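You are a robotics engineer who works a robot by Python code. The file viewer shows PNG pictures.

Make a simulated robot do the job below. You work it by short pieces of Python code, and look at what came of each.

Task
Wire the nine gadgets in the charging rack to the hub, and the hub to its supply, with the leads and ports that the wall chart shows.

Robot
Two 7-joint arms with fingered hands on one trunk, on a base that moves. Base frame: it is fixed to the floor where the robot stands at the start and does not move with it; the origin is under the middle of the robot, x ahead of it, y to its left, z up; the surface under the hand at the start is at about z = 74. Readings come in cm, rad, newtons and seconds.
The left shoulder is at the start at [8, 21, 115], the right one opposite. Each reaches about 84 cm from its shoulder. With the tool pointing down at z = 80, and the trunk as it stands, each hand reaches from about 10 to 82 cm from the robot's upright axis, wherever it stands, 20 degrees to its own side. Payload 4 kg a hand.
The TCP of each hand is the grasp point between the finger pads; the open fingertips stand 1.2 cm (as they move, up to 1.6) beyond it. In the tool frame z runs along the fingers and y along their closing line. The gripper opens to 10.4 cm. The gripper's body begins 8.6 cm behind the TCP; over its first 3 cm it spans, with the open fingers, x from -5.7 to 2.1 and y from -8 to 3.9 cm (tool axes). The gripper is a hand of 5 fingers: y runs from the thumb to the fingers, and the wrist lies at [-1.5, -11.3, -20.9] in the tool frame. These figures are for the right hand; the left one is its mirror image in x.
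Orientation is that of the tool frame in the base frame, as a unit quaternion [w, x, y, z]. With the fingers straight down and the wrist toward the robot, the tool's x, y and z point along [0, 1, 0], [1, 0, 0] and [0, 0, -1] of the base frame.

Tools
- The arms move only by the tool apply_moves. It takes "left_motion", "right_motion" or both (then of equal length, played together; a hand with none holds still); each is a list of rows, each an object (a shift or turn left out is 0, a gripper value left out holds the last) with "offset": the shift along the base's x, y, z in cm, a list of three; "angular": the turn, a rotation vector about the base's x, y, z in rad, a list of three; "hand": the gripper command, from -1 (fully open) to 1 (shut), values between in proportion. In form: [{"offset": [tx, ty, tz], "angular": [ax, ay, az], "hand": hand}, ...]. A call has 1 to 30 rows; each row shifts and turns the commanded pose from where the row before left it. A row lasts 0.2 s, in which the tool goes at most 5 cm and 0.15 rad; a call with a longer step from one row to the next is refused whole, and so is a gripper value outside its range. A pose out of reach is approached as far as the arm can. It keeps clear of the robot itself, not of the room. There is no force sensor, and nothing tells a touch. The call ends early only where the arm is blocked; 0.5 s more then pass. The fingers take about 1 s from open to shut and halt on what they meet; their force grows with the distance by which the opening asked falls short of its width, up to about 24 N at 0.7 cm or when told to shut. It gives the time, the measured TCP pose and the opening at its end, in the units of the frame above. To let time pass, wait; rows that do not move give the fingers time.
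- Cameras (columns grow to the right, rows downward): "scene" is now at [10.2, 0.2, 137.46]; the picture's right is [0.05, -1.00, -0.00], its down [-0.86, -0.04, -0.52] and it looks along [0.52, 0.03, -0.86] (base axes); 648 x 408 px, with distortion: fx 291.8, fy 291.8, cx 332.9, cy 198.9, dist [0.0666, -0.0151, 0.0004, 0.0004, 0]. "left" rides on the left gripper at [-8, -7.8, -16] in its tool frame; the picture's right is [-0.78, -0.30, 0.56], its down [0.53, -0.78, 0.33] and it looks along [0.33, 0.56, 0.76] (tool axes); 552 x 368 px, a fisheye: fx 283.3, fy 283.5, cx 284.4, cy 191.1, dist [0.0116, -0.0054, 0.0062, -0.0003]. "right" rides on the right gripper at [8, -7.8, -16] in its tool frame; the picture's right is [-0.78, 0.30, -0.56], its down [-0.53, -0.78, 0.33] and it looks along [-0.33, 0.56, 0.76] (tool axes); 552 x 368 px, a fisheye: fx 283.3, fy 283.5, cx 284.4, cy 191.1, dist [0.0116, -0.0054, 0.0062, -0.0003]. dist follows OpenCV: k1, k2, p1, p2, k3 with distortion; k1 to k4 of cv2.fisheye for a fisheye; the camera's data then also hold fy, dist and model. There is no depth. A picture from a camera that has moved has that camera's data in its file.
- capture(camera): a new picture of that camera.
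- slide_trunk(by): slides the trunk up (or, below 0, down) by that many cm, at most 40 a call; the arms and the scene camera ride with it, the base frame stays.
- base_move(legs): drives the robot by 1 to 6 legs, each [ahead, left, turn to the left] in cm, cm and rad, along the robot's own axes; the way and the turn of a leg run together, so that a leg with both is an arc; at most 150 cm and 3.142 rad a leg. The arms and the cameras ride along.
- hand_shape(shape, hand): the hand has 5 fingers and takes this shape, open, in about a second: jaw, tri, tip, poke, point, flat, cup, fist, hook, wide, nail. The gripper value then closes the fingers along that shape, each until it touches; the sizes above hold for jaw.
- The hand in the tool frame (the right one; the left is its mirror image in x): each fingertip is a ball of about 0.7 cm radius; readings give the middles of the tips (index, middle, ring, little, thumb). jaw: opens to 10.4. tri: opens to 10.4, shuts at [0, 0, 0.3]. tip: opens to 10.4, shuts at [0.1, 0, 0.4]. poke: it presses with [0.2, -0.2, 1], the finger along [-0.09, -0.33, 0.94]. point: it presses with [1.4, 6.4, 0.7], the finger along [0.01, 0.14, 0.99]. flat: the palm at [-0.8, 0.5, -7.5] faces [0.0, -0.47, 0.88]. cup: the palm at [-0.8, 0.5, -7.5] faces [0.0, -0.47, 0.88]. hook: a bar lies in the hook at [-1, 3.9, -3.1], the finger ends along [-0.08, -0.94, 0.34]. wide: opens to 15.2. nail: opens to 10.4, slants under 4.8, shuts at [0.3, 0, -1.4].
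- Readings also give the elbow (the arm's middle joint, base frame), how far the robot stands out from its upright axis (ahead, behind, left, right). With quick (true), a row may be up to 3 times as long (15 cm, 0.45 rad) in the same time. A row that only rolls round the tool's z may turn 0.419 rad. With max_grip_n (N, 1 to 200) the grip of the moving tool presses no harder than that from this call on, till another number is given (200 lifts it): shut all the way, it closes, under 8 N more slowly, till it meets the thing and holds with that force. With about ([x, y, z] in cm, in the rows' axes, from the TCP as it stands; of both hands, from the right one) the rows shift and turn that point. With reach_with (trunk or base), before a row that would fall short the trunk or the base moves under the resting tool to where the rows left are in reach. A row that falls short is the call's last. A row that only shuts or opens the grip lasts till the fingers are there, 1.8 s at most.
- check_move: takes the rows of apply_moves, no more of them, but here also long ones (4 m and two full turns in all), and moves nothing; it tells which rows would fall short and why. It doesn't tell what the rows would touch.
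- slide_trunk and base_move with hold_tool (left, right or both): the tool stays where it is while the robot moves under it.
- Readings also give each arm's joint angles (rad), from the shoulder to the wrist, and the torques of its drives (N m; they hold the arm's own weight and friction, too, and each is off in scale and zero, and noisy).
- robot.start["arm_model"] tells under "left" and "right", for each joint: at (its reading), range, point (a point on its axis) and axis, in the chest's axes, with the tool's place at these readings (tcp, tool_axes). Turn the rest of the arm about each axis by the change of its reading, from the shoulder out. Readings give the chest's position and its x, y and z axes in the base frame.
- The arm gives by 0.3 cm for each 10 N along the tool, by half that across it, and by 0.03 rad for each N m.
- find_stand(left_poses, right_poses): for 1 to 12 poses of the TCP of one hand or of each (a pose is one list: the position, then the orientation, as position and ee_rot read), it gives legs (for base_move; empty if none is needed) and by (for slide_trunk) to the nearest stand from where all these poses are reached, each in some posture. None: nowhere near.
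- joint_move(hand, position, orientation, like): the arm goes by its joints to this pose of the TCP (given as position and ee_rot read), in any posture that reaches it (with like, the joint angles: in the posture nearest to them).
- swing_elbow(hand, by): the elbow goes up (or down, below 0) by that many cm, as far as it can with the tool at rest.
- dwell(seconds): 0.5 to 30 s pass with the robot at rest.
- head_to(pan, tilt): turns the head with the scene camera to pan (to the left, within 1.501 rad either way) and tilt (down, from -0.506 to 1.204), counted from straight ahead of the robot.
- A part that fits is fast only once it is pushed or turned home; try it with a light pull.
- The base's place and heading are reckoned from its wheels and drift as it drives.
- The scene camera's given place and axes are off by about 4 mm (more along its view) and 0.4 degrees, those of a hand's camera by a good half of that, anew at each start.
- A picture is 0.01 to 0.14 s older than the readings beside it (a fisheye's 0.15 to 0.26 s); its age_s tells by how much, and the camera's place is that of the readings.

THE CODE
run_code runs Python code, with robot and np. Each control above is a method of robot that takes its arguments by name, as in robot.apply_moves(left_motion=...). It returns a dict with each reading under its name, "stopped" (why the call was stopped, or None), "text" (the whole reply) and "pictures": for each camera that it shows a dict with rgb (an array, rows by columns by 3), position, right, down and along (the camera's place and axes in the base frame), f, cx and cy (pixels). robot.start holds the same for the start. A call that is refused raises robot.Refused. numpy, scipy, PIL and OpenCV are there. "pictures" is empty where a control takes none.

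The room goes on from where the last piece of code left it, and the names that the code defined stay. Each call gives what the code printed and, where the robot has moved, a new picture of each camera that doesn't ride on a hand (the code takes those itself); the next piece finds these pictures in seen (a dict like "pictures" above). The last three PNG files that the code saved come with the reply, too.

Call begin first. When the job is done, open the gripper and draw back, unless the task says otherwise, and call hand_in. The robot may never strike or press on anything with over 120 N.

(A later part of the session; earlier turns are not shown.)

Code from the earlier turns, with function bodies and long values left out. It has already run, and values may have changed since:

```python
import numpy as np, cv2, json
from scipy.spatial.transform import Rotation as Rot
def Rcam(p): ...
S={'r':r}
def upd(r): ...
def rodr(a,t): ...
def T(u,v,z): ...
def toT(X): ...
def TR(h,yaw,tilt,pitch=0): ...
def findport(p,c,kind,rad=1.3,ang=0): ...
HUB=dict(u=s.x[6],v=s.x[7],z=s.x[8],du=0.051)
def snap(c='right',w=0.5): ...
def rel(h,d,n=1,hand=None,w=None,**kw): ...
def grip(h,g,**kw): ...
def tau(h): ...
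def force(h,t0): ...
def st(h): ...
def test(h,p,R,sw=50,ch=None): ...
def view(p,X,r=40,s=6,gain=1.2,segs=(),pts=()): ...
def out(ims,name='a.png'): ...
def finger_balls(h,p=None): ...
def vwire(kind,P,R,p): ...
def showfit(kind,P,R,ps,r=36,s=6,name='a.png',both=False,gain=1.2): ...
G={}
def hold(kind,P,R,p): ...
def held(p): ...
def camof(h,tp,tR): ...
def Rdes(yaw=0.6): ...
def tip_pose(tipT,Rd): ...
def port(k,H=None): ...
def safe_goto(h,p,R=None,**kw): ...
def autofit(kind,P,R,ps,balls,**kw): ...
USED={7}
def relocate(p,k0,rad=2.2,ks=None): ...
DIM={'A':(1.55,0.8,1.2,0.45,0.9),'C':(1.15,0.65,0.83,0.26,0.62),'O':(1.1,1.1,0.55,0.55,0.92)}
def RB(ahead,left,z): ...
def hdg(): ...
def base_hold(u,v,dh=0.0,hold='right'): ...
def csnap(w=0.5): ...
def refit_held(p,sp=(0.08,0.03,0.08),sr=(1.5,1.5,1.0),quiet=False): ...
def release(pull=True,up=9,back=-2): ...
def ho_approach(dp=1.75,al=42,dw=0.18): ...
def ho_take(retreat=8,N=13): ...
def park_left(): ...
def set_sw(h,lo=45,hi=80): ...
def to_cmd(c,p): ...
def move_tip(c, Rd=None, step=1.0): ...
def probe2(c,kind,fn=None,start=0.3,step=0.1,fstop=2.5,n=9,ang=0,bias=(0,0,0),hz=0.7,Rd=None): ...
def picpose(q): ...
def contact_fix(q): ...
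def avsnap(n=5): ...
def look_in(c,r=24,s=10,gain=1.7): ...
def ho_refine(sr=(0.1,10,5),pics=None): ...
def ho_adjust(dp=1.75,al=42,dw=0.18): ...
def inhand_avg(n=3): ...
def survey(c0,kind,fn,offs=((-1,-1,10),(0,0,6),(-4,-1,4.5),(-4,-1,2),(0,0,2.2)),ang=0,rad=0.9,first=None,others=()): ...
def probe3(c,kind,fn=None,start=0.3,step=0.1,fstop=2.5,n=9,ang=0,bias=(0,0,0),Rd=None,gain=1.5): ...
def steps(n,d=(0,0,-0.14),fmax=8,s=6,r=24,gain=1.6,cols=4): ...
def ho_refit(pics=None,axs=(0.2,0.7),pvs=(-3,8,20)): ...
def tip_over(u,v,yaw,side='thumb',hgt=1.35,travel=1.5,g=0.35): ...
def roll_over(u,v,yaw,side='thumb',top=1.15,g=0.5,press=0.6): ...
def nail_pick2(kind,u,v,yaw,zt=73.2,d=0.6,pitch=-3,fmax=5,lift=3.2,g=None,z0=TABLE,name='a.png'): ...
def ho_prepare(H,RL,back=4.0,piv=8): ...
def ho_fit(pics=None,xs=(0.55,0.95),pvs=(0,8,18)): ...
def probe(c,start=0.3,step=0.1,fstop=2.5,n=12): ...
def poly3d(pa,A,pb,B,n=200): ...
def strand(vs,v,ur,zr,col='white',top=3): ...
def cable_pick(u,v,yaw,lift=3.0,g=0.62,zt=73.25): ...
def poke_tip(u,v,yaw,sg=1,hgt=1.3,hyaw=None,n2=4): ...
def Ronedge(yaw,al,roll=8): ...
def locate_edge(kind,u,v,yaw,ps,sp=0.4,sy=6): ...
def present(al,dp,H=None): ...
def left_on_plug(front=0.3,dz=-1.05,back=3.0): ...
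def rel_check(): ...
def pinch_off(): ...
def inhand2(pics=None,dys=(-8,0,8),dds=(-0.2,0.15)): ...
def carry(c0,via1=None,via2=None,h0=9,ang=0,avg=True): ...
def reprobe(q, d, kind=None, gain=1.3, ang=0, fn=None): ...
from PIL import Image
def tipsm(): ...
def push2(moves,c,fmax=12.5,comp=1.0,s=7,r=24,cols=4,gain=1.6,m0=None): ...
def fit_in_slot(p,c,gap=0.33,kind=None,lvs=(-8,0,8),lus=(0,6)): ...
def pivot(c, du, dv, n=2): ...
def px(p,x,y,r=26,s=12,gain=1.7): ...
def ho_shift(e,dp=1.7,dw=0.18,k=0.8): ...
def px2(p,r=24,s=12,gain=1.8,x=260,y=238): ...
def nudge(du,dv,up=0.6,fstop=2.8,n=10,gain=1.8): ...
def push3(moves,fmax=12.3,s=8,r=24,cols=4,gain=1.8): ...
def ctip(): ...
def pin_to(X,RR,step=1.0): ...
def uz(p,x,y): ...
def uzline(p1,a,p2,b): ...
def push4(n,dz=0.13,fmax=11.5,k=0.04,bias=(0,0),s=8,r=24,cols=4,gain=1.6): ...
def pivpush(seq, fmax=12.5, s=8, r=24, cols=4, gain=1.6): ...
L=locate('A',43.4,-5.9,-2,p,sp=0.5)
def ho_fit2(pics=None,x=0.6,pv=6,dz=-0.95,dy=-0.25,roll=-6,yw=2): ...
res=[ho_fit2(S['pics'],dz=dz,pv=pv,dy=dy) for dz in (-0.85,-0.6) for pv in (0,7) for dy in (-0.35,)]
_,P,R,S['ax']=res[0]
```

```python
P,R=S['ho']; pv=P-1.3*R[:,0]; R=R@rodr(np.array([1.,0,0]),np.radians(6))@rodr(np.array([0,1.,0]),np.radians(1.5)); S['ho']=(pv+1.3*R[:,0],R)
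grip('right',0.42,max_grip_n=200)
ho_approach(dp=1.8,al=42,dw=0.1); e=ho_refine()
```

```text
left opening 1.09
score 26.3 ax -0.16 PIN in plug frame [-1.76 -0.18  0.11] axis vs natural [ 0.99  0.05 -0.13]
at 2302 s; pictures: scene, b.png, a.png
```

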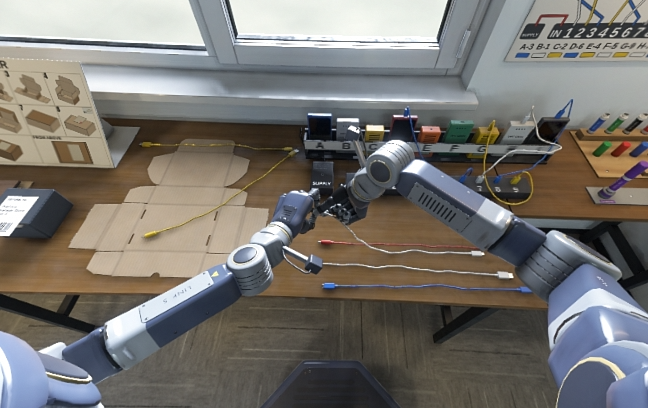

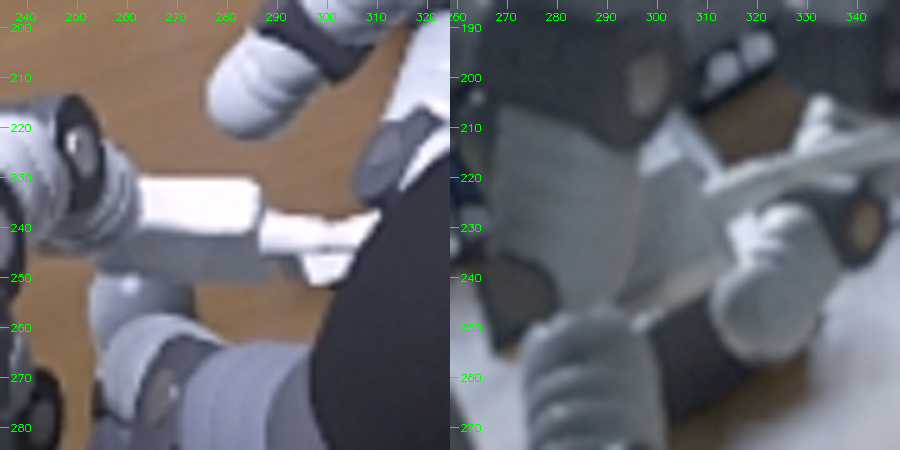

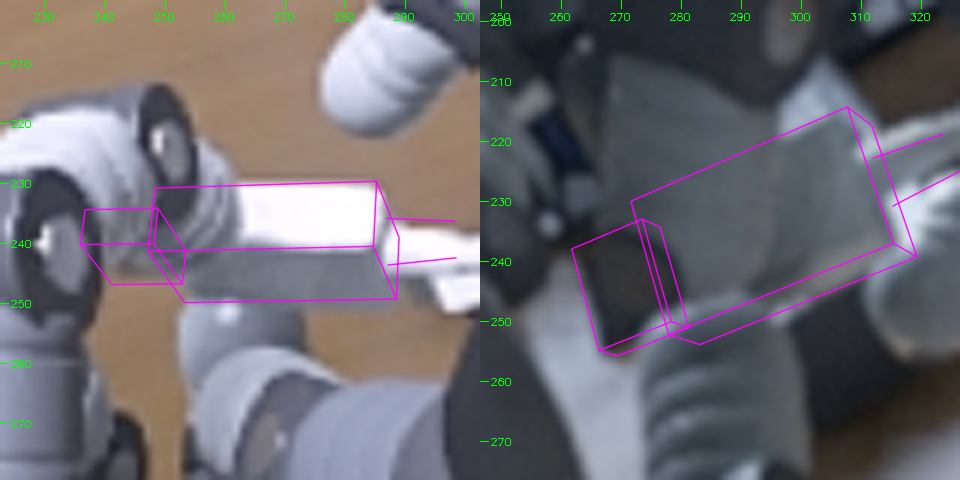

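```python
ho_shift(e*[1,1,0.5],dp=1.7,dw=0.08); ho_take(N=9); inhand2()
```

```text
right grip 0.21 [0.1, 0.53, 0.44] [-0.02, -1.27, 0.28]
open 0.0 score 49.0 ax -0.18 pinch [ 0.18 -0.08  0.3 ] rot vs natural [0.07 3.44 1.  ]
open 0.0 score 49.4 ax -0.17 pinch [ 0.18 -0.09  0.3 ] rot vs natural [0.41 3.57 1.15]
PIN in plug frame [-1.65 -0.06  0.13]
at 2309 s; pictures: scene, a.png
```

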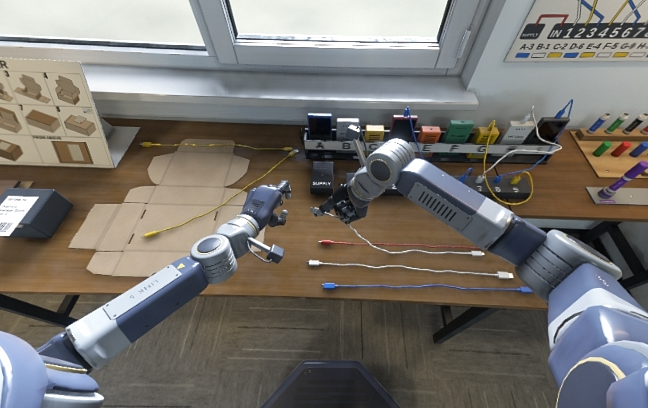

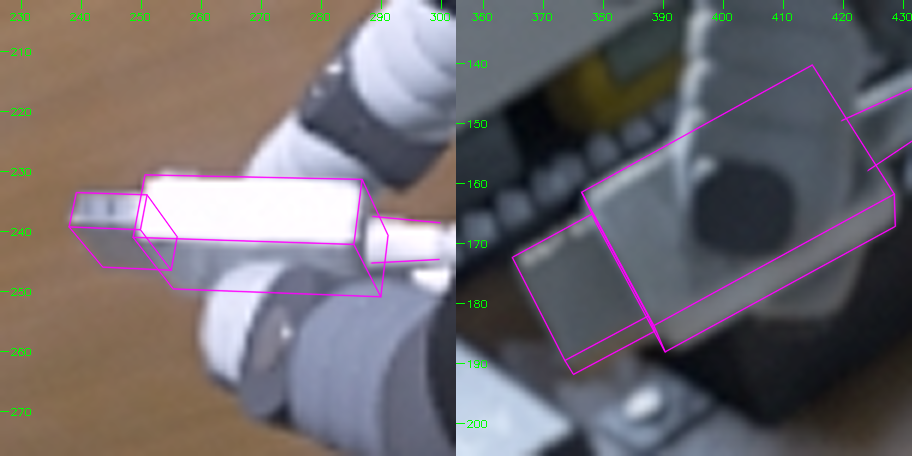

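```python
inhand_avg(); park_left(); set_sw('right')
safe_goto('right',T(43,-28,105),step=2.5); safe_goto('right',T(43,-33,116),step=1.5); set_sw('right'); safe_goto('right',T(43,-33,124),step=1.0)
safe_goto('right',T(53,-23,124),step=1.0); base_hold(4,-28,0.0); set_sw('right'); upd(robot.dwell(seconds=3))
ps=snap('scene'); out([view(ps,T(53,-27,78),60,7,1.2)])
```

```text
depths [20.44 20.61 20.4  20.48]
goto err left [0.28 0.26 0.25]
right tcp [ 45.75 -14.62  89.53] q [ 0.51  0.92 -1.37  1.49  1.08 -1.29  1.92] elb [ 25.62 -51.46 104.9 ] sw 56 open 0.0
right tcp [ 43.11 -33.11 115.97] q [ 0.96  1.51 -1.04  1.64  1.8  -1.76  1.82] elb [ 22.24 -63.72 120.51] sw 66 open 0.0
base (array([  4.31, -28.77]), np.float64(0.01013767208447064))
right tcp [ 53.25 -23.12 123.98] q [ 0.32  1.85 -1.13  1.27  1.83 -1.65  2.15] elb [ 39.65 -60.04 130.28] sw 79 open 0.0
at 2335 s; pictures: scene, a.png
```

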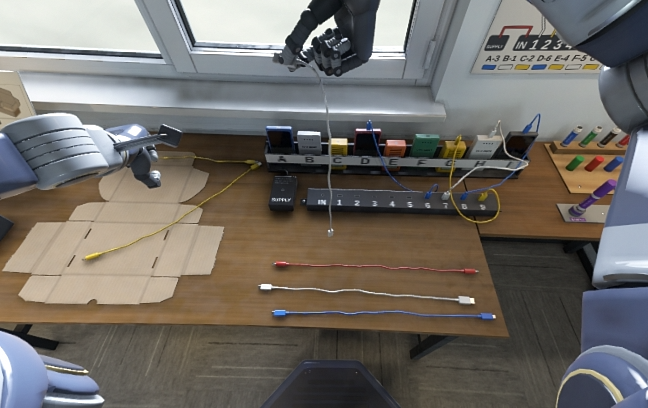

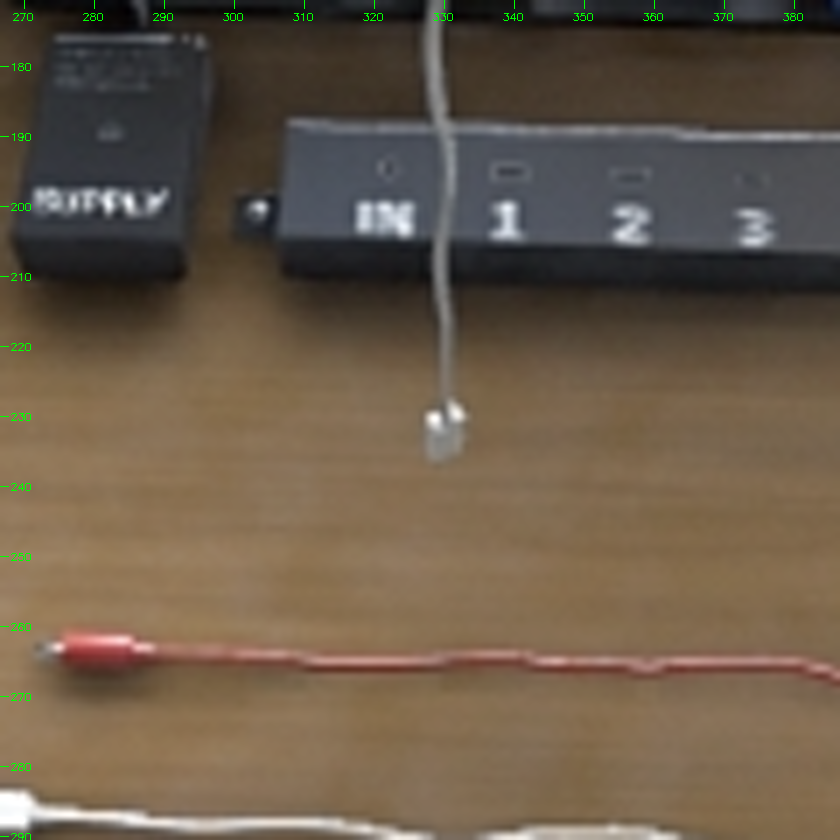

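```python
def lay_tail(u,v):
    safe_goto('right',T(u,v,120.5),step=0.8); safe_goto('right',T(u-0.5,v-8,117),step=1.0); safe_goto('right',T(u-1,v-16,108),step=1.5); set_sw('right'); return snap('scene')
ps=lay_tail(54,-21.5); a=view(ps,T(55,-32,78),70,4,1.2)
c0=port(5); print(test('right',*tip_pose(c0,Rdes(0))))
tp,tR=tip_pose(c0+[-6,0,17],Rdes(0)); safe_goto('right',tp,tR,step=2,astep=0.07); set_sw('right',45,75)
tp,tR=tip_pose(c0+[-4,0,9],Rdes(0)); safe_goto('right',tp,tR,step=2); st('right')
p=snap('right'); Image.fromarray(p['rgb']).resize((828,552),Image.LANCZOS).save('b.png'); P,R=held(p)
out([a,view(p,P,35,8,1.5,segs=[(vwire(G['kind'],P,R,p),(255,0,255))])])
```

```text
right tcp [ 53.11 -37.58 108.18] q [ 0.79  1.45 -1.27  1.61  1.67 -1.51  1.87] elb [ 32.3  -72.22 118.57] sw 73 open 0.0
(True, array([ 0.31,  0.71, -1.3 ,  1.04, -0.38, -1.37,  0.86]), 0.64, 50)
right tcp [ 58.27 -50.49  96.94] q [ 0.53  1.1  -1.57  1.68  0.06 -1.87  0.83] elb [ 34.77 -64.85 109.41] sw 69 open 0.0
right tcp [ 60.25 -50.52  89.11] q [ 0.5   0.98 -1.65  1.48 -0.04 -1.7   0.92] elb [ 33.8  -63.33 106.36] sw 69 open 0.0
at 2351 s; pictures: scene, b.png, a.png
```

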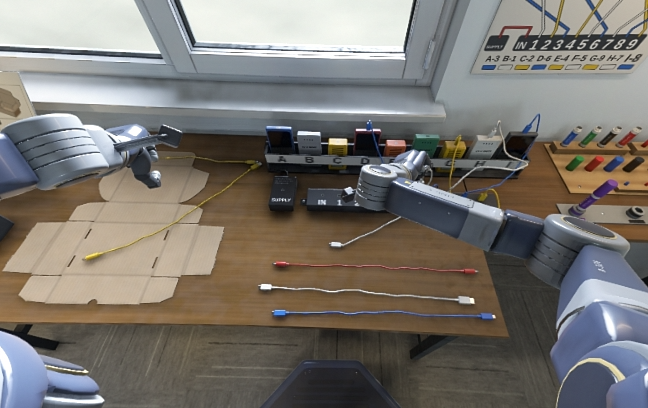

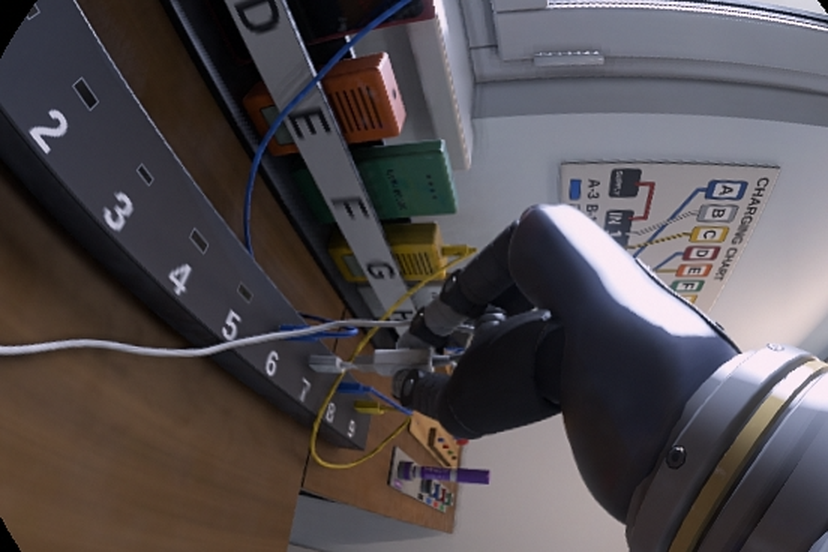

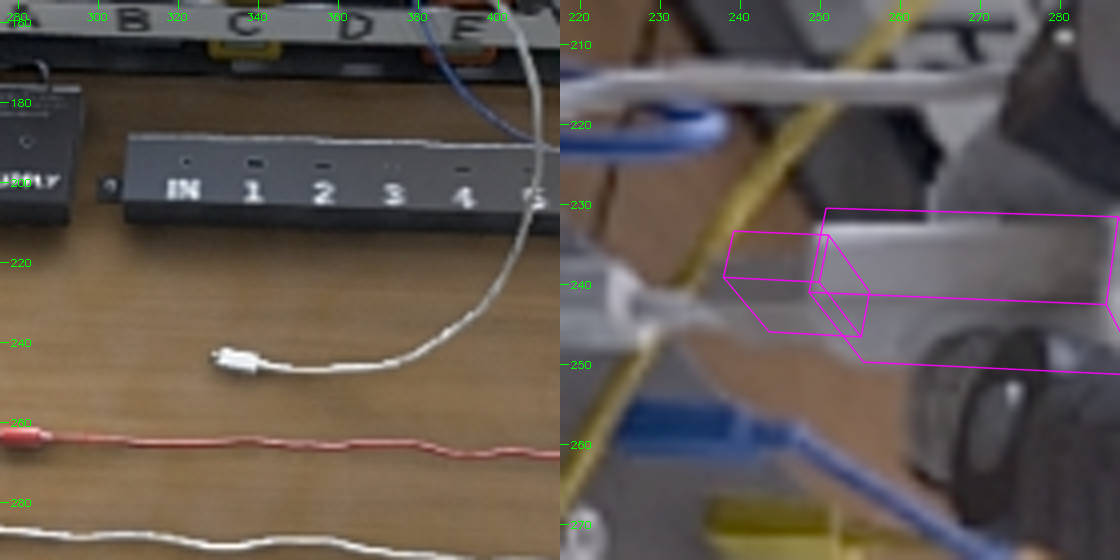

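```python
print(S['r']['right_fingertips'][0],S['r']['right_fingertips'][4],S['r']['right_opening'])
p2=move_tip(c0+[-1,0,5]); G0=dict(G)
P,R=refit_held(p2,sp=(0.12,0.03,0.15),sr=(6,3,1)); print('tilt',toT(R[:,0]),'w',toT(R[:,1]))
out([view(p2,P,32,11,1.8,segs=[(vwire(G['kind'],P,R,p2),(255,0,255))]),view(p2,P,32,11,1.8)])
```

```text
[0.49, 0.53, 0.51] [-0.1, -1.22, 0.34] 0.0
autofit shift [ 0.05 -0.   -0.09] rot [ 2.08 -4.04  0.4 ] ax -0.00 score 17.8
tilt [ 0.07  0.01 -1.  ] w [0.04 1.   0.01]
at 2354 s; pictures: scene, a.png
```

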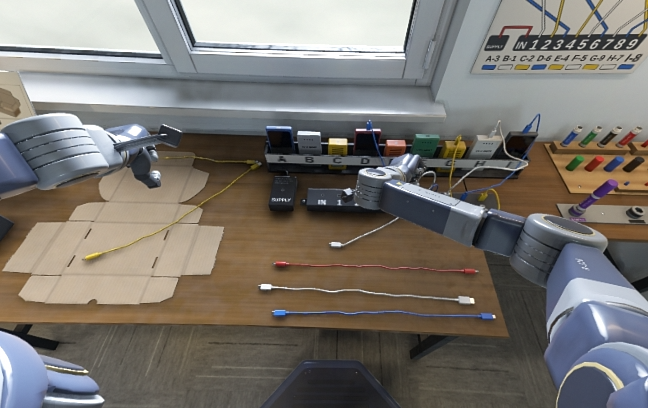

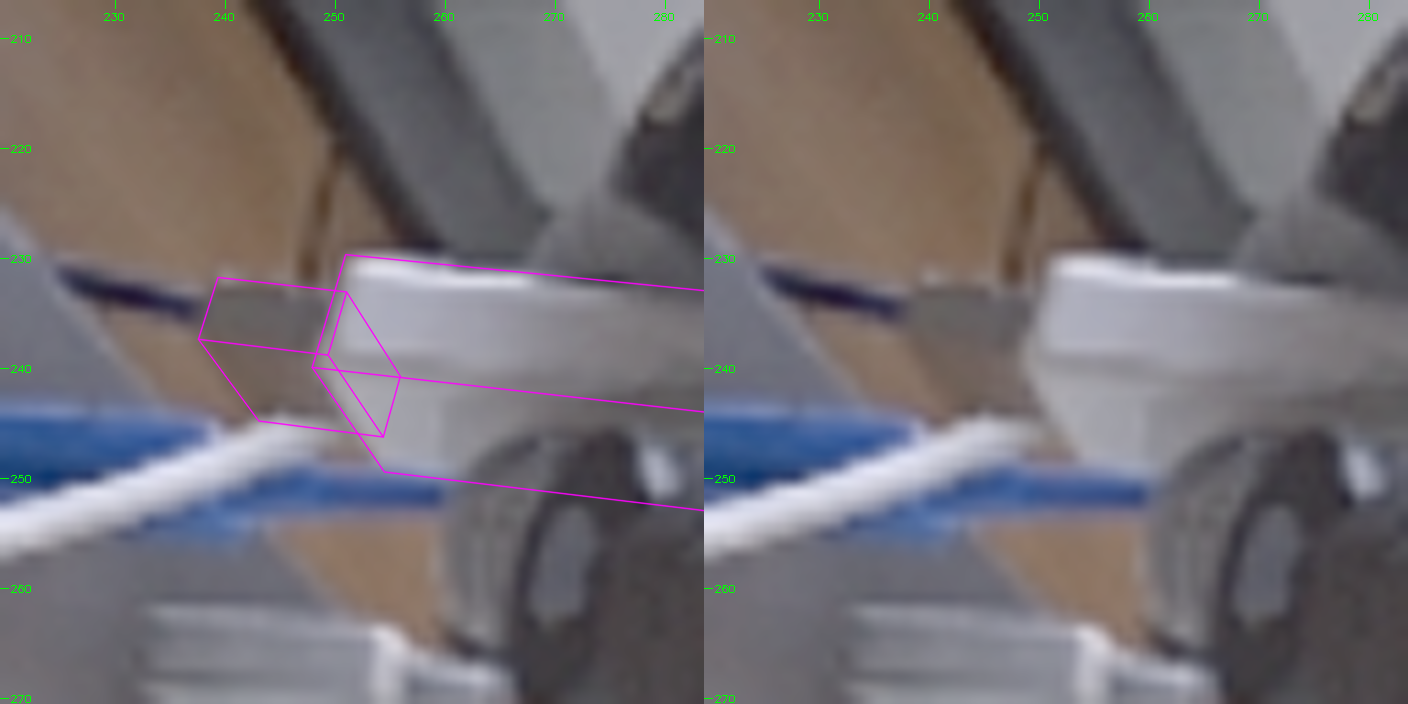

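```python
print(S['r']['right_fingertips'][0],S['r']['right_fingertips'][4],S['r']['right_opening'])
relocate(p,4,rad=1.5,ks=[2,3,4,5]); c0=port(5); print(c0)
p3=move_tip(c0+[0,0,4],Rdes(0)); Image.fromarray(p3['rgb']).resize((1104,736),Image.LANCZOS).save('b.png')
```

```text
[0.26, 0.34, 0.45] [-0.03, -1.29, 0.34] 0.0
coarse [ 0.18 -0.17  0.  ] 7.9
hub shift [-0.08  0.01  0.07] ang -0.87 {2: 22.0, 3: 16.0, 4: 14.0, 5: 8.0}
[ 64.3  -50.58  77.26]
at 2356 s; pictures: scene, b.png
```

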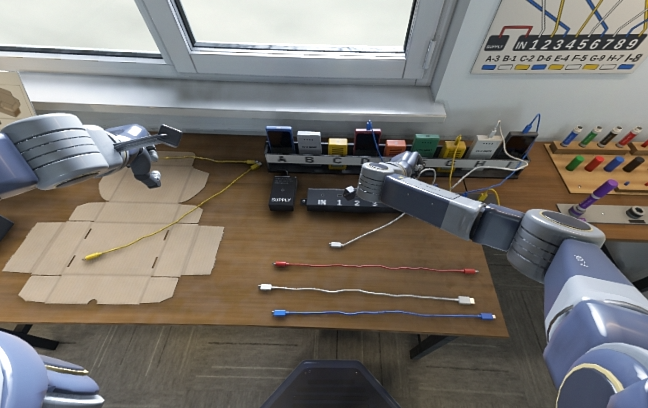

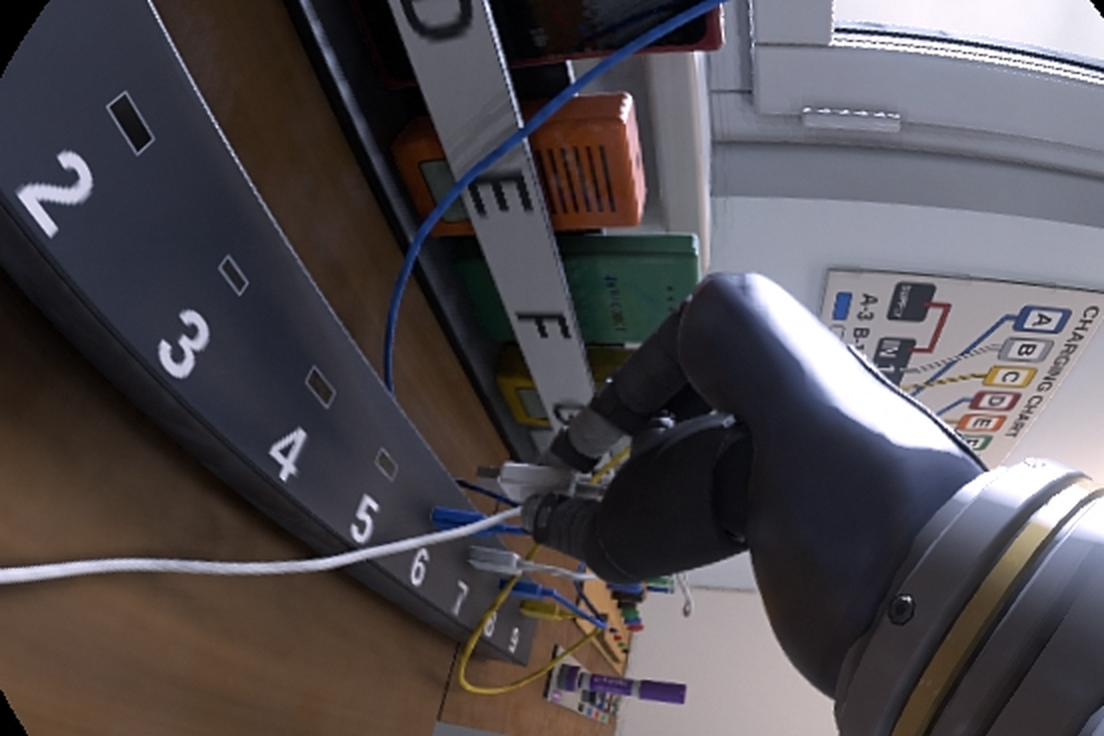

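```python
c=survey(c0,'A',findport,offs=((-2,0,3.5),(0,0,2.2)),rad=0.4,ang=HUB['ang'],first=p3)
Image.open('a.png').save('b.png')
q=probe3(c,'A',fn=findport,Rd=Rdes(-0.8),ang=HUB['ang'],gain=1.8)
```

```text
tri [ 64.19 -50.34  77.32] d [-0.11  0.24  0.06] res [0.035, 0.044, 0.058] sc [25, 19, 18]
autofit shift [ 0.   -0.   -0.05] rot [-0.04 -0.66 -0.03] ax -0.00 score 17.6
tilt [ 0.02 -0.01 -1.  ] yaw 0.12495991244163669
pic-CMD sd [0.02 0.06 0.02] local [0.02 0.11 0.  ] 13 tilt [-0.04  0.   -1.  ]
[[ 0.2   0.1   0.   -0.1 ]
 [ 0.22  0.33  0.2   4.27]]
at 2373 s; pictures: scene, b.png, a.png
```

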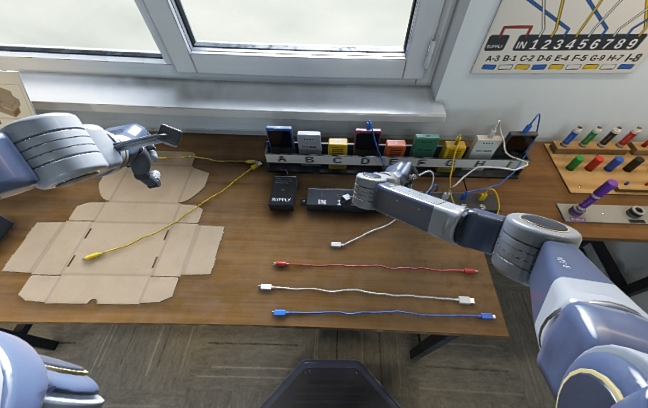

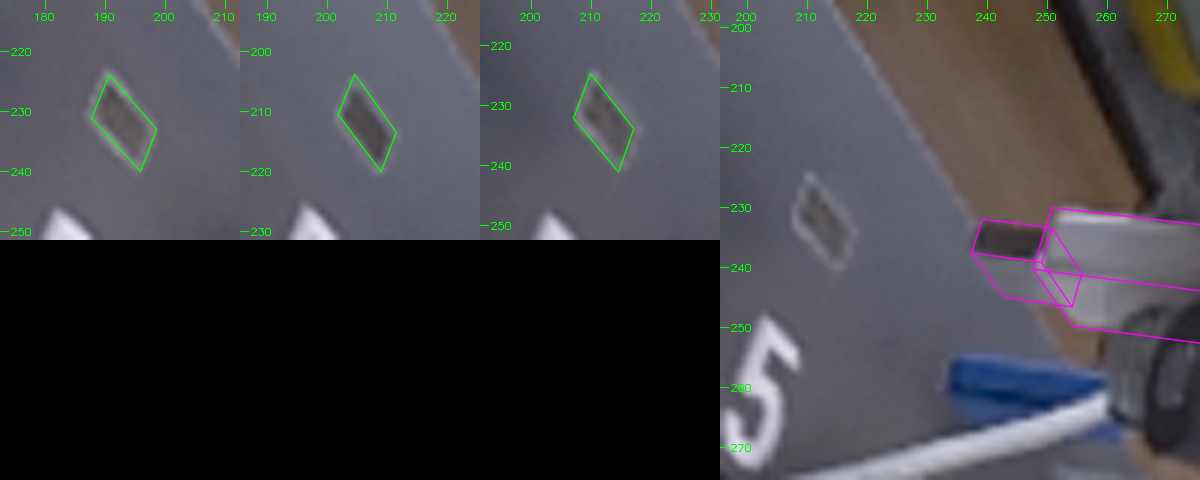

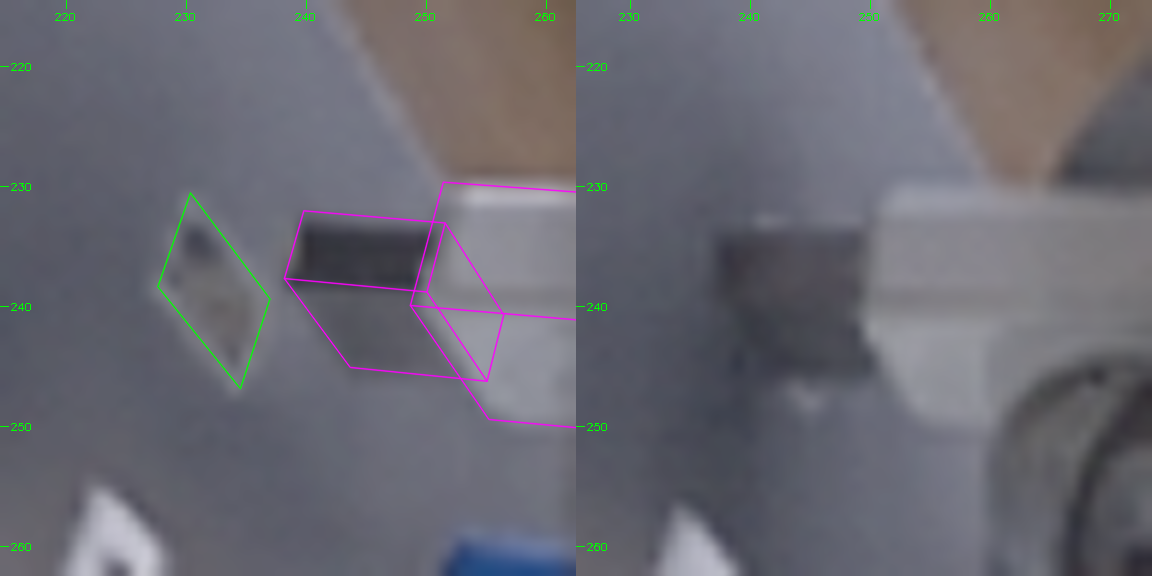

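```python
rel('right',(0,0,1.2),2); pics=[csnap()]
def refit_lean(p,seeds=(-10,-5,0,5,10),dp=1.7):
    P,R=held(p); res=[]
    for s_ in seeds:
        R0=R@rodr(np.array([0,0,1.]),np.radians(s_)); P0=P-dp*R[:,0]+dp*R0[:,0]
        P1,R1=autofit(G['kind'],P0,R0,[p],finger_balls('right',p),sp=(0.1,0.02,0.1),sr=(2 if G['kind']!='O' else .1,3,2.5),pivot=(-dp,0,0),rounds=((1.0,1.0),(0.8,0.4)),N=400,quiet=True)
        res.append((S['score'],P1,R1)); print(s_,round(S['score'],1),'up',toT(-R1[:,0]),'w',toT(R1[:,1]),'tip shift',toT(P1+DIM[G['kind']][4]*R1[:,0]-P-DIM[G['kind']][4]*R[:,0]))
    res.sort(key=lambda t:-t[0]); return res
p=pics[0]; res=refit_lean(p); res2=refit_lean(S['pre']); _,P,R=res[0]
out([view(p,P,28,12,1.8,segs=[(vwire(G['kind'],P,R,p),(255,0,255))]),view(p,P,28,12,1.8)])
```

```text
-10 14.7 up [-0.01  0.05  1.  ] w [ 0.02  1.   -0.05] tip shift [ 0.26 -0.17 -0.23]
-5 16.8 up [0.   0.01 1.  ] w [ 0.03  1.   -0.01] tip shift [ 0.23 -0.04 -0.24]
0 17.9 up [ 0.01 -0.03  1.  ] w [0.02 1.   0.03] tip shift [ 0.19  0.07 -0.23]
5 18.3 up [ 0.02 -0.13  0.99] w [0.03 0.99 0.13] tip shift [ 0.1   0.36 -0.16]
10 19.8 up [ 0.04 -0.19  0.98] w [0.04 0.98 0.19] tip shift [ 0.04  0.53 -0.13]
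-10 17.4 up [0.05 0.07 1.  ] w [ 0.    1.   -0.07] tip shift [ 0.04 -0.19  0.02]
-5 18.6 up [0.05 0.03 1.  ] w [ 0.01  1.   -0.03] tip shift [ 0.01 -0.09  0.01]
0 19.0 up [ 0.06 -0.    1.  ] w [0.01 1.   0.  ] tip shift [-0.02  0.    0.  ]
5 18.6 up [ 0.1  -0.1   0.99] w [0.01 0.99 0.1 ] tip shift [-0.12  0.25  0.06]
10 18.3 up [ 0.12 -0.15  0.98] w [0.01 0.99 0.15] tip shift [-0.16  0.37  0.07]
at 2374 s; pictures: scene, a.png
```

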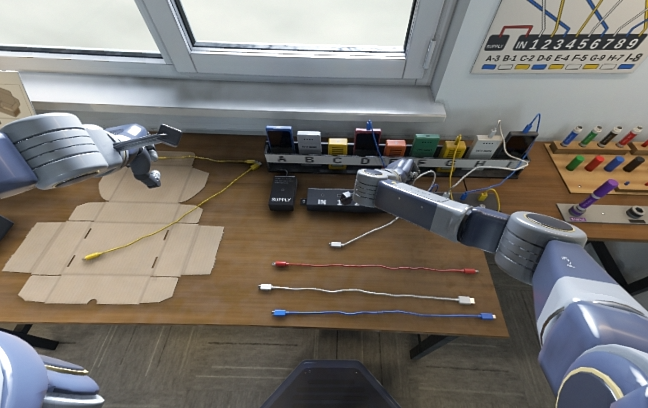

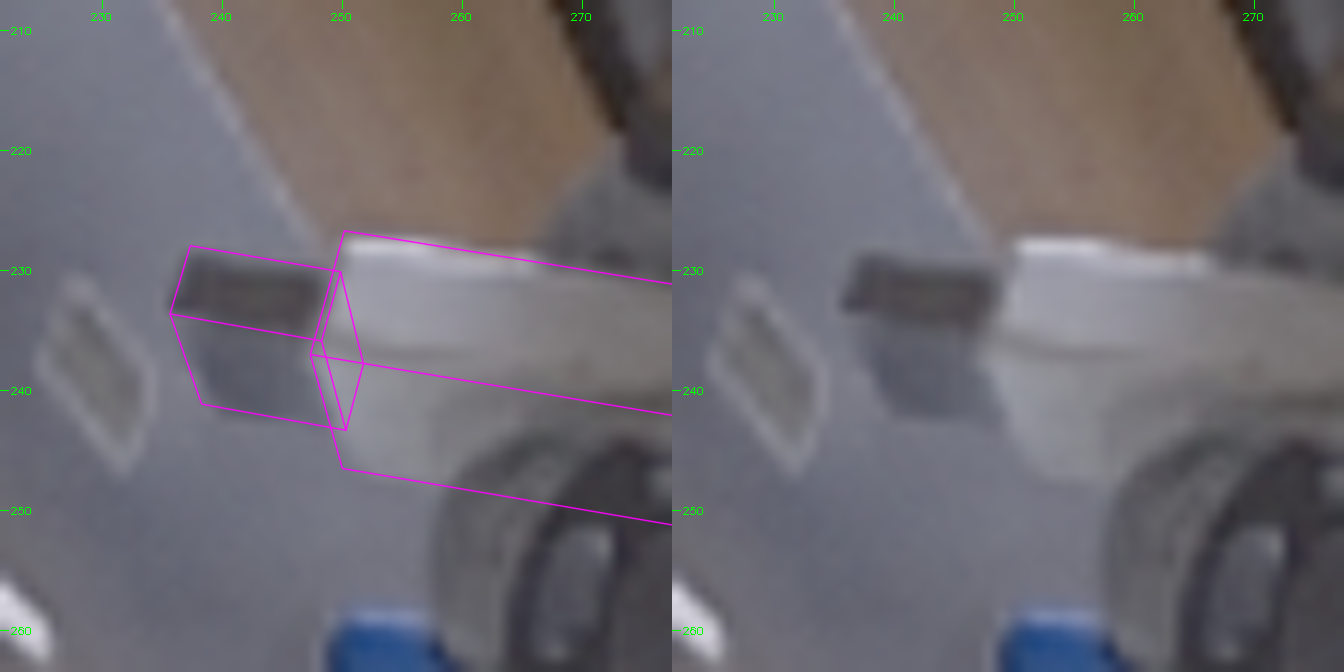

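```python
P,R=held(p); R0=R@rodr(np.array([0,0,1.]),np.radians(5.5)); P0=P-1.7*R[:,0]+1.7*R0[:,0]
P1,R1=autofit('A',P0,R0,[p],finger_balls('right',p),sp=(0.15,0.02,0.15),sr=(2,3,0.3),pivot=(-1.7,0,0),rounds=((1.0,1.0),(0.8,0.4)),N=400); hold('A',P1,R1,p)
print('up',toT(-R1[:,0]),'tip shift',toT(P1+0.9*R1[:,0]-P-0.9*R[:,0])); G['P']*=1-0.25/np.linalg.norm(G['P'])
q=probe3(c,'A',fn=findport,Rd=Rdes(-0.8),ang=HUB['ang'],gain=1.8)
```

```text
autofit shift [ 0.24 -0.    0.05] rot [ 0.74 -2.4   0.01] ax 0.00 score 19.0
up [-0.  -0.1  1. ] tip shift [ 0.15  0.27 -0.23]
pic-CMD sd [0.07 0.03 0.05] local [-0.12  0.24  0.  ] 12 tilt [ 0.03  0.   -1.  ]
[[ 0.2   0.1   0.   -0.1  -0.2 ]
 [ 0.06  0.2  -0.23  0.8   2.59]]
at 2387 s; pictures: scene, a.png
```

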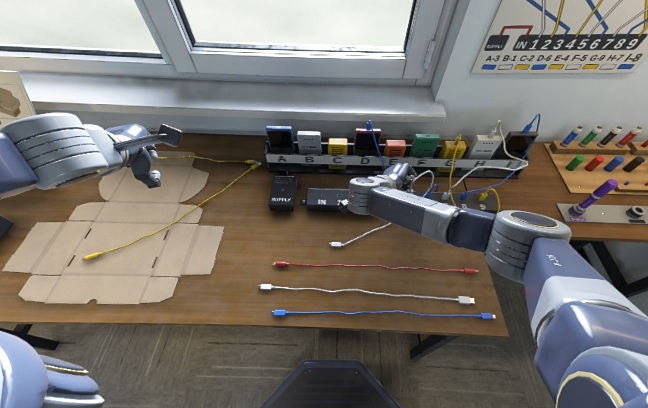

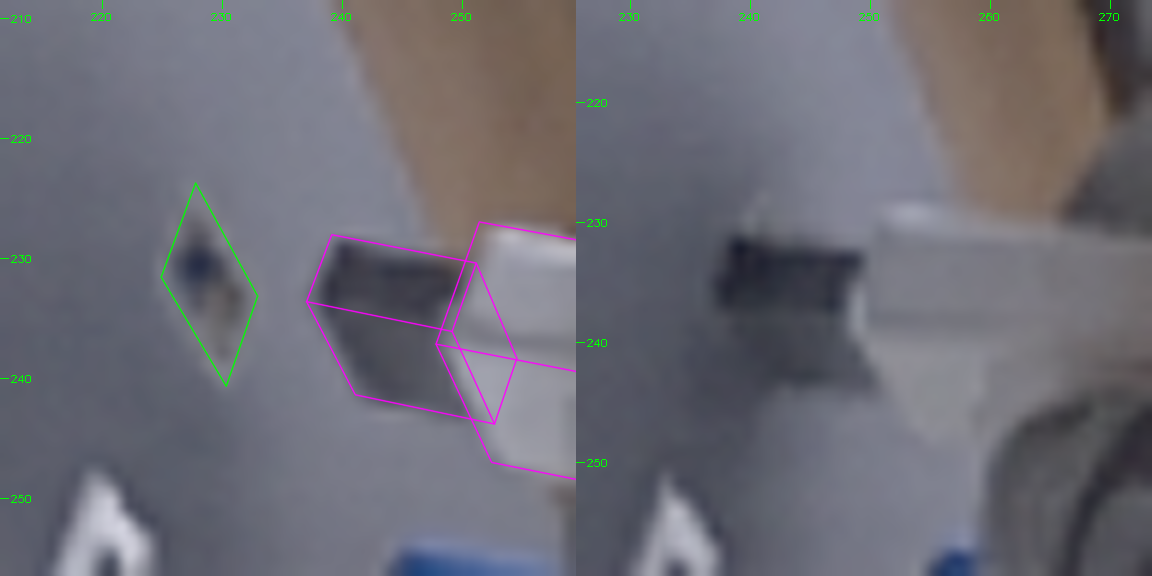

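```python
def nudge(du,dv,up=0.6,fstop=2.8,n=10,gain=1.8):
    x=260-6*(G['kind']!='C'); a=px2(S['last'],gain=gain,s=10,x=x); rel('right',(0,0,up)); rel('right',(du,dv,0)); rel('right',(0,0,-0.15)); b=csnap(); S['t0']=tau('right'); log=[]
    for i in range(n):
        rel('right',(0,0,-0.1)); p=csnap(); f=force('right',S['t0']); log.append((up-0.15-0.1*(i+1),f[2]))
        if f[2]>fstop and i>1: break
    print(np.array(log).T,f); S['last']=p; out([a,px2(b,gain=gain,s=10,x=x),px2(p,gain=gain,s=10,x=x)])
nudge(0.15,-0.4)
```

```text
[[ 0.35  0.25  0.15  0.05 -0.05 -0.15]
 [-0.39  0.3  -0.13  0.27  1.41  3.43]] [ 0.39 -0.36  3.43]
at 2396 s; pictures: scene, a.png
```

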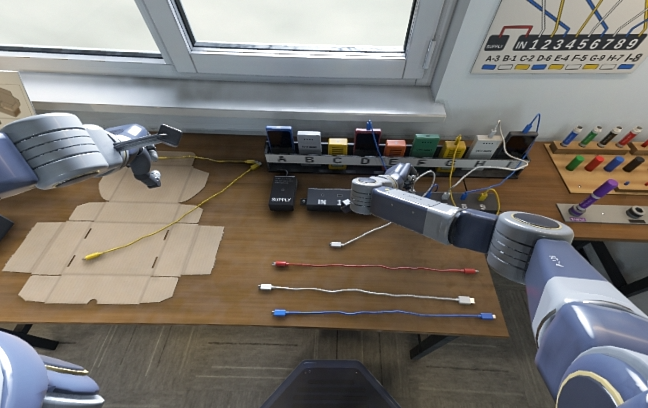

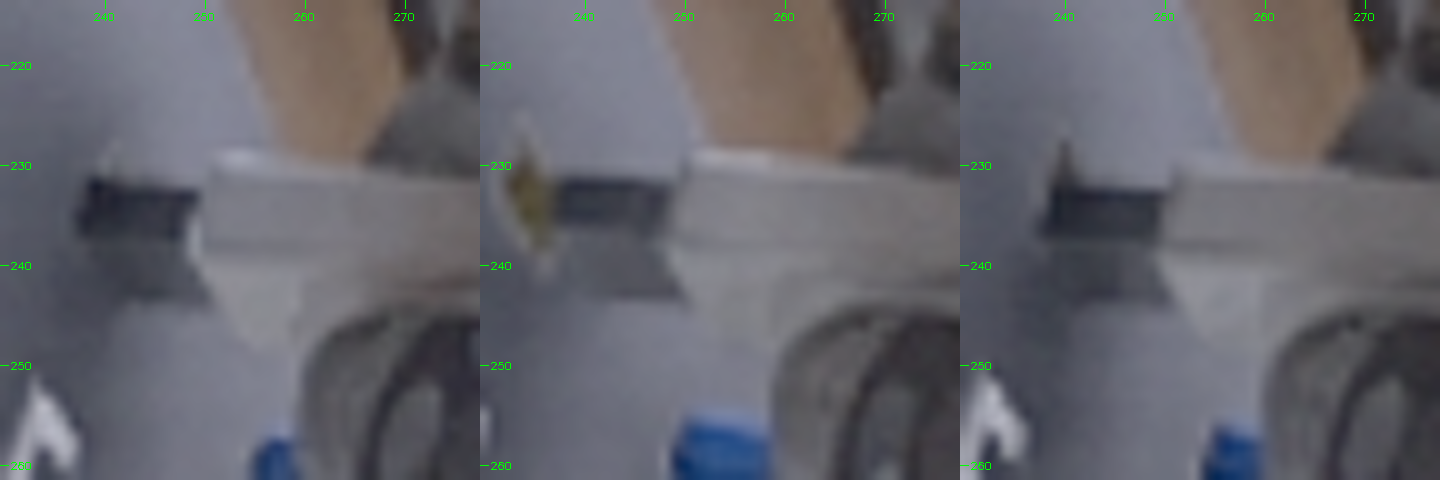

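```python
nudge(0.22,-0.03,up=0.7)
```

```text
[[ 0.45  0.35  0.25  0.15  0.05 -0.05 -0.15]
 [-0.05  0.38 -0.    0.32  1.23  2.39  2.94]] [0.25 0.43 2.94]
at 2406 s; pictures: scene, a.png
```

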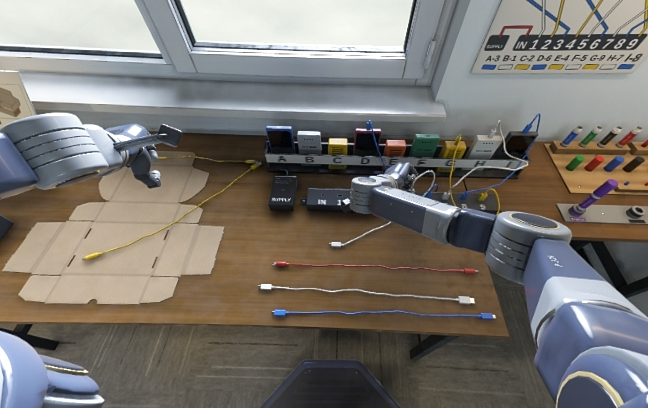

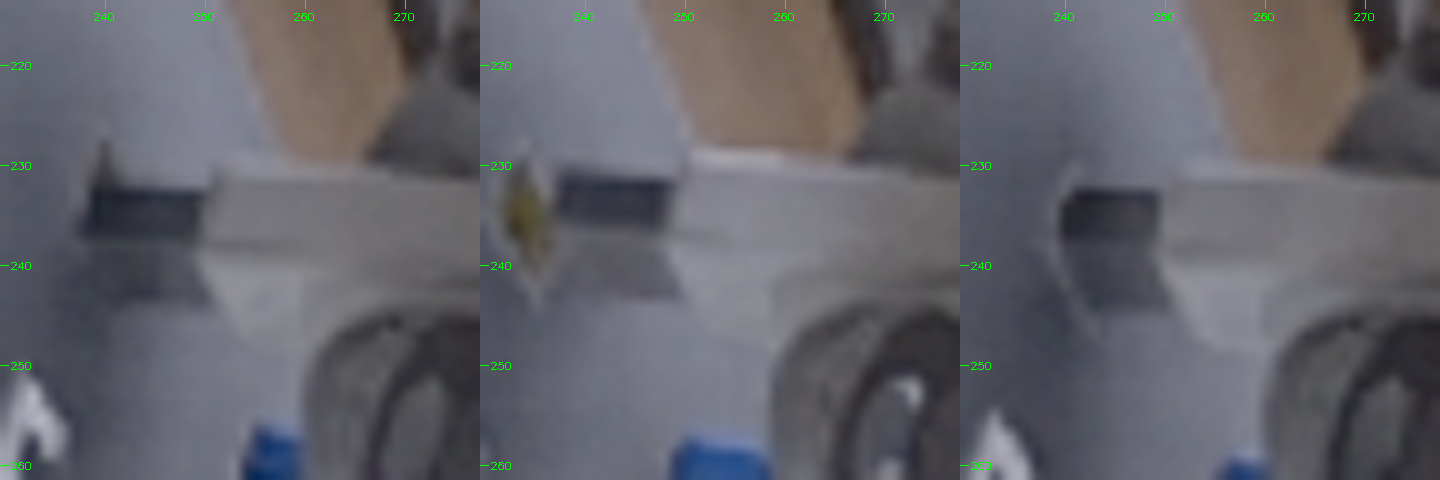

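```python
pivpush([(-1.5,0,0.1),(-1.5,0,0.1),(-1,0,0.12),(-1,0,0.12)],fmax=9)
```

```text
[[-0.1 -0.8 -0.8 -0.8]
 [ 0.6  0.3  0.4  0.4]
 [ 5.   5.5  6.1  7.9]] thumb [-0.03, -1.18, 0.35] idx [0.34, 0.55, 0.35]
at 2410 s; pictures: scene, a.png
```

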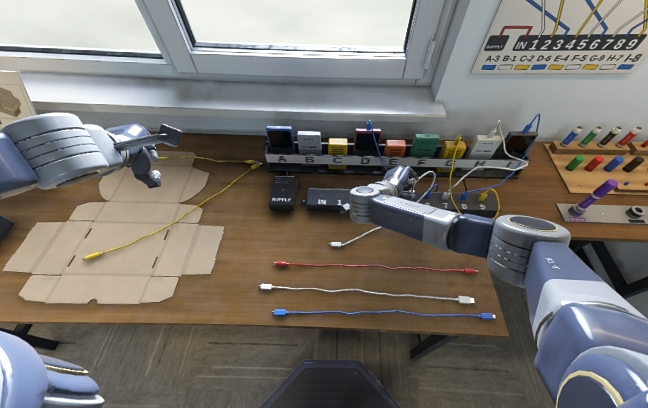

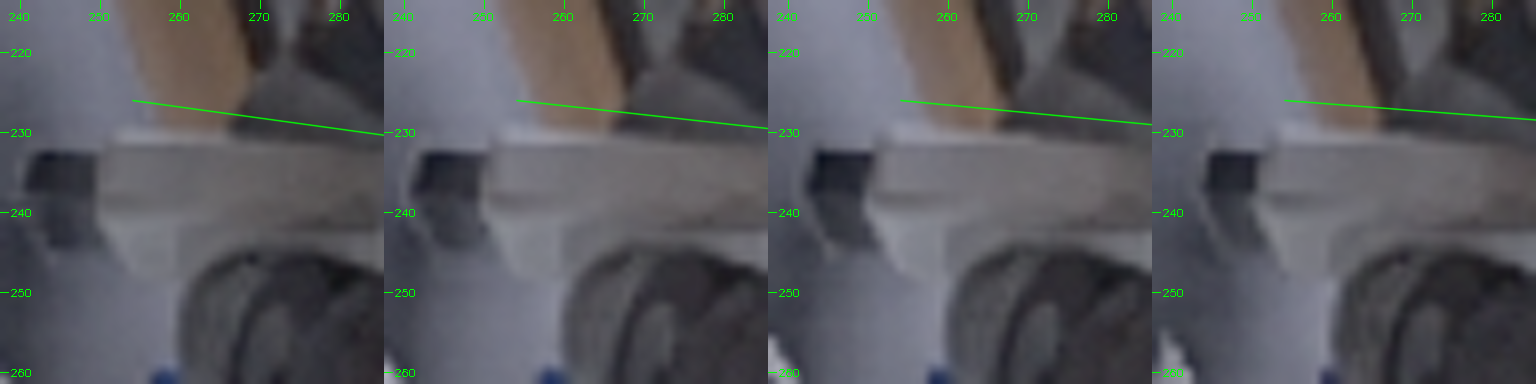

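```python
pivpush([(-0.3,0,0.13)]*7,fmax=12)
```

```text
[[-0.5 -0.1 -0.5 -1.2]
 [ 0.3 -0.2 -0.3  0.5]
 [ 8.8  9.  11.   8.3]] thumb [0.13, -1.18, 0.35] idx [0.29, 0.5, 0.46]
at 2414 s; pictures: scene, a.png
```

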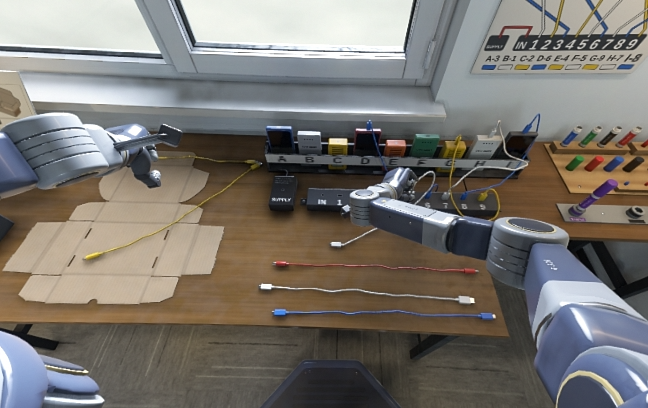

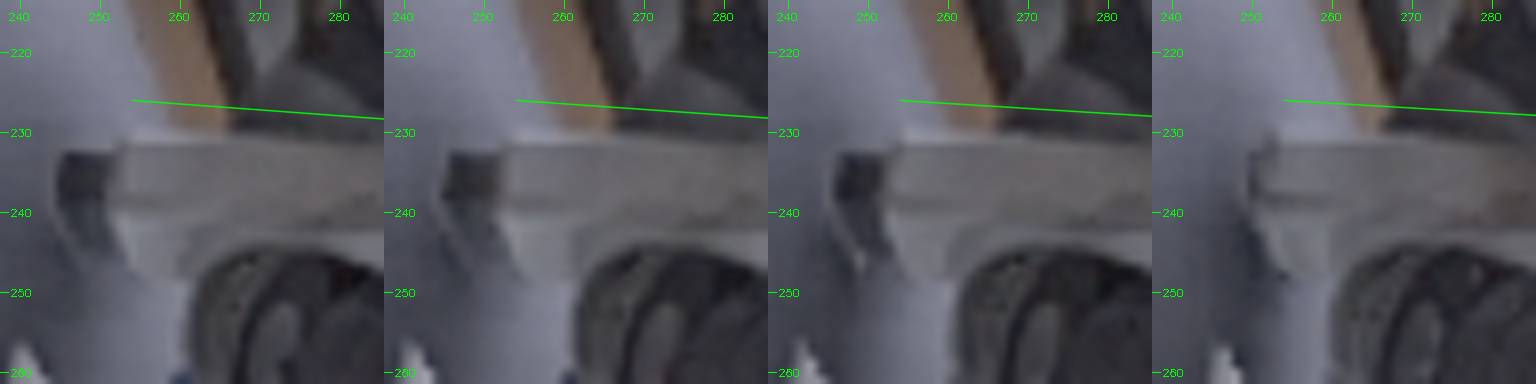

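```python
pivpush([(0,0,0.13)]*5,fmax=12.3)
```

```text
[[ 0.5  0.1 -1.5 -0.9]
 [-0.3  0.6  0.9  0.6]
 [ 7.6 10.1 12.  12.9]] thumb [-0.04, -1.2, 0.32] idx [0.29, 0.5, 0.46]
at 2418 s; pictures: scene, a.png
```

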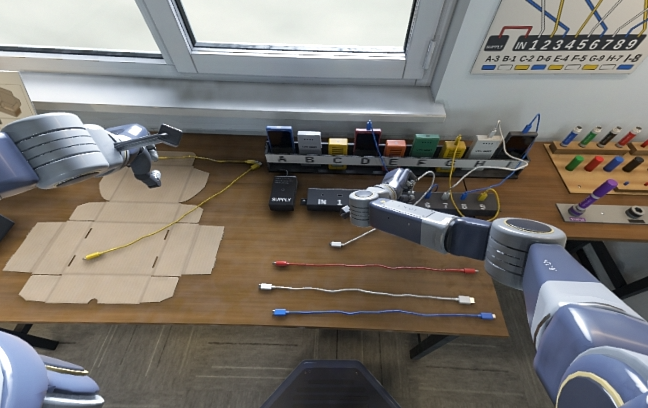

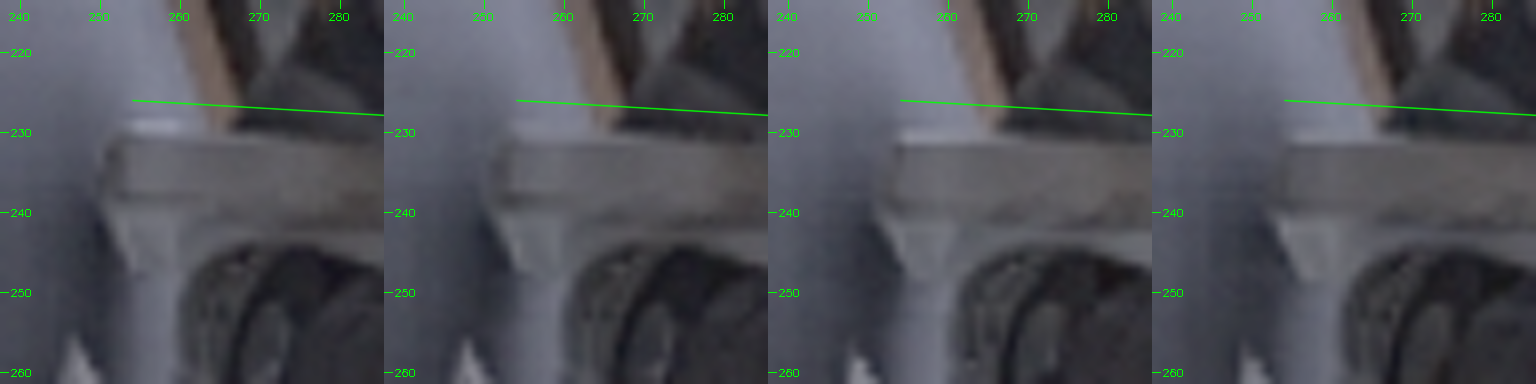

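```python
p=release(pull=True,up=8,back=-1); USED.add(5)
Image.fromarray(p['rgb']).resize((828,552),Image.LANCZOS).save('b.png')
```

```text
pull [10.6, 7.6, 4.6, 2.4, -2.6]
at 2428 s; pictures: scene, a.png, b.png
```

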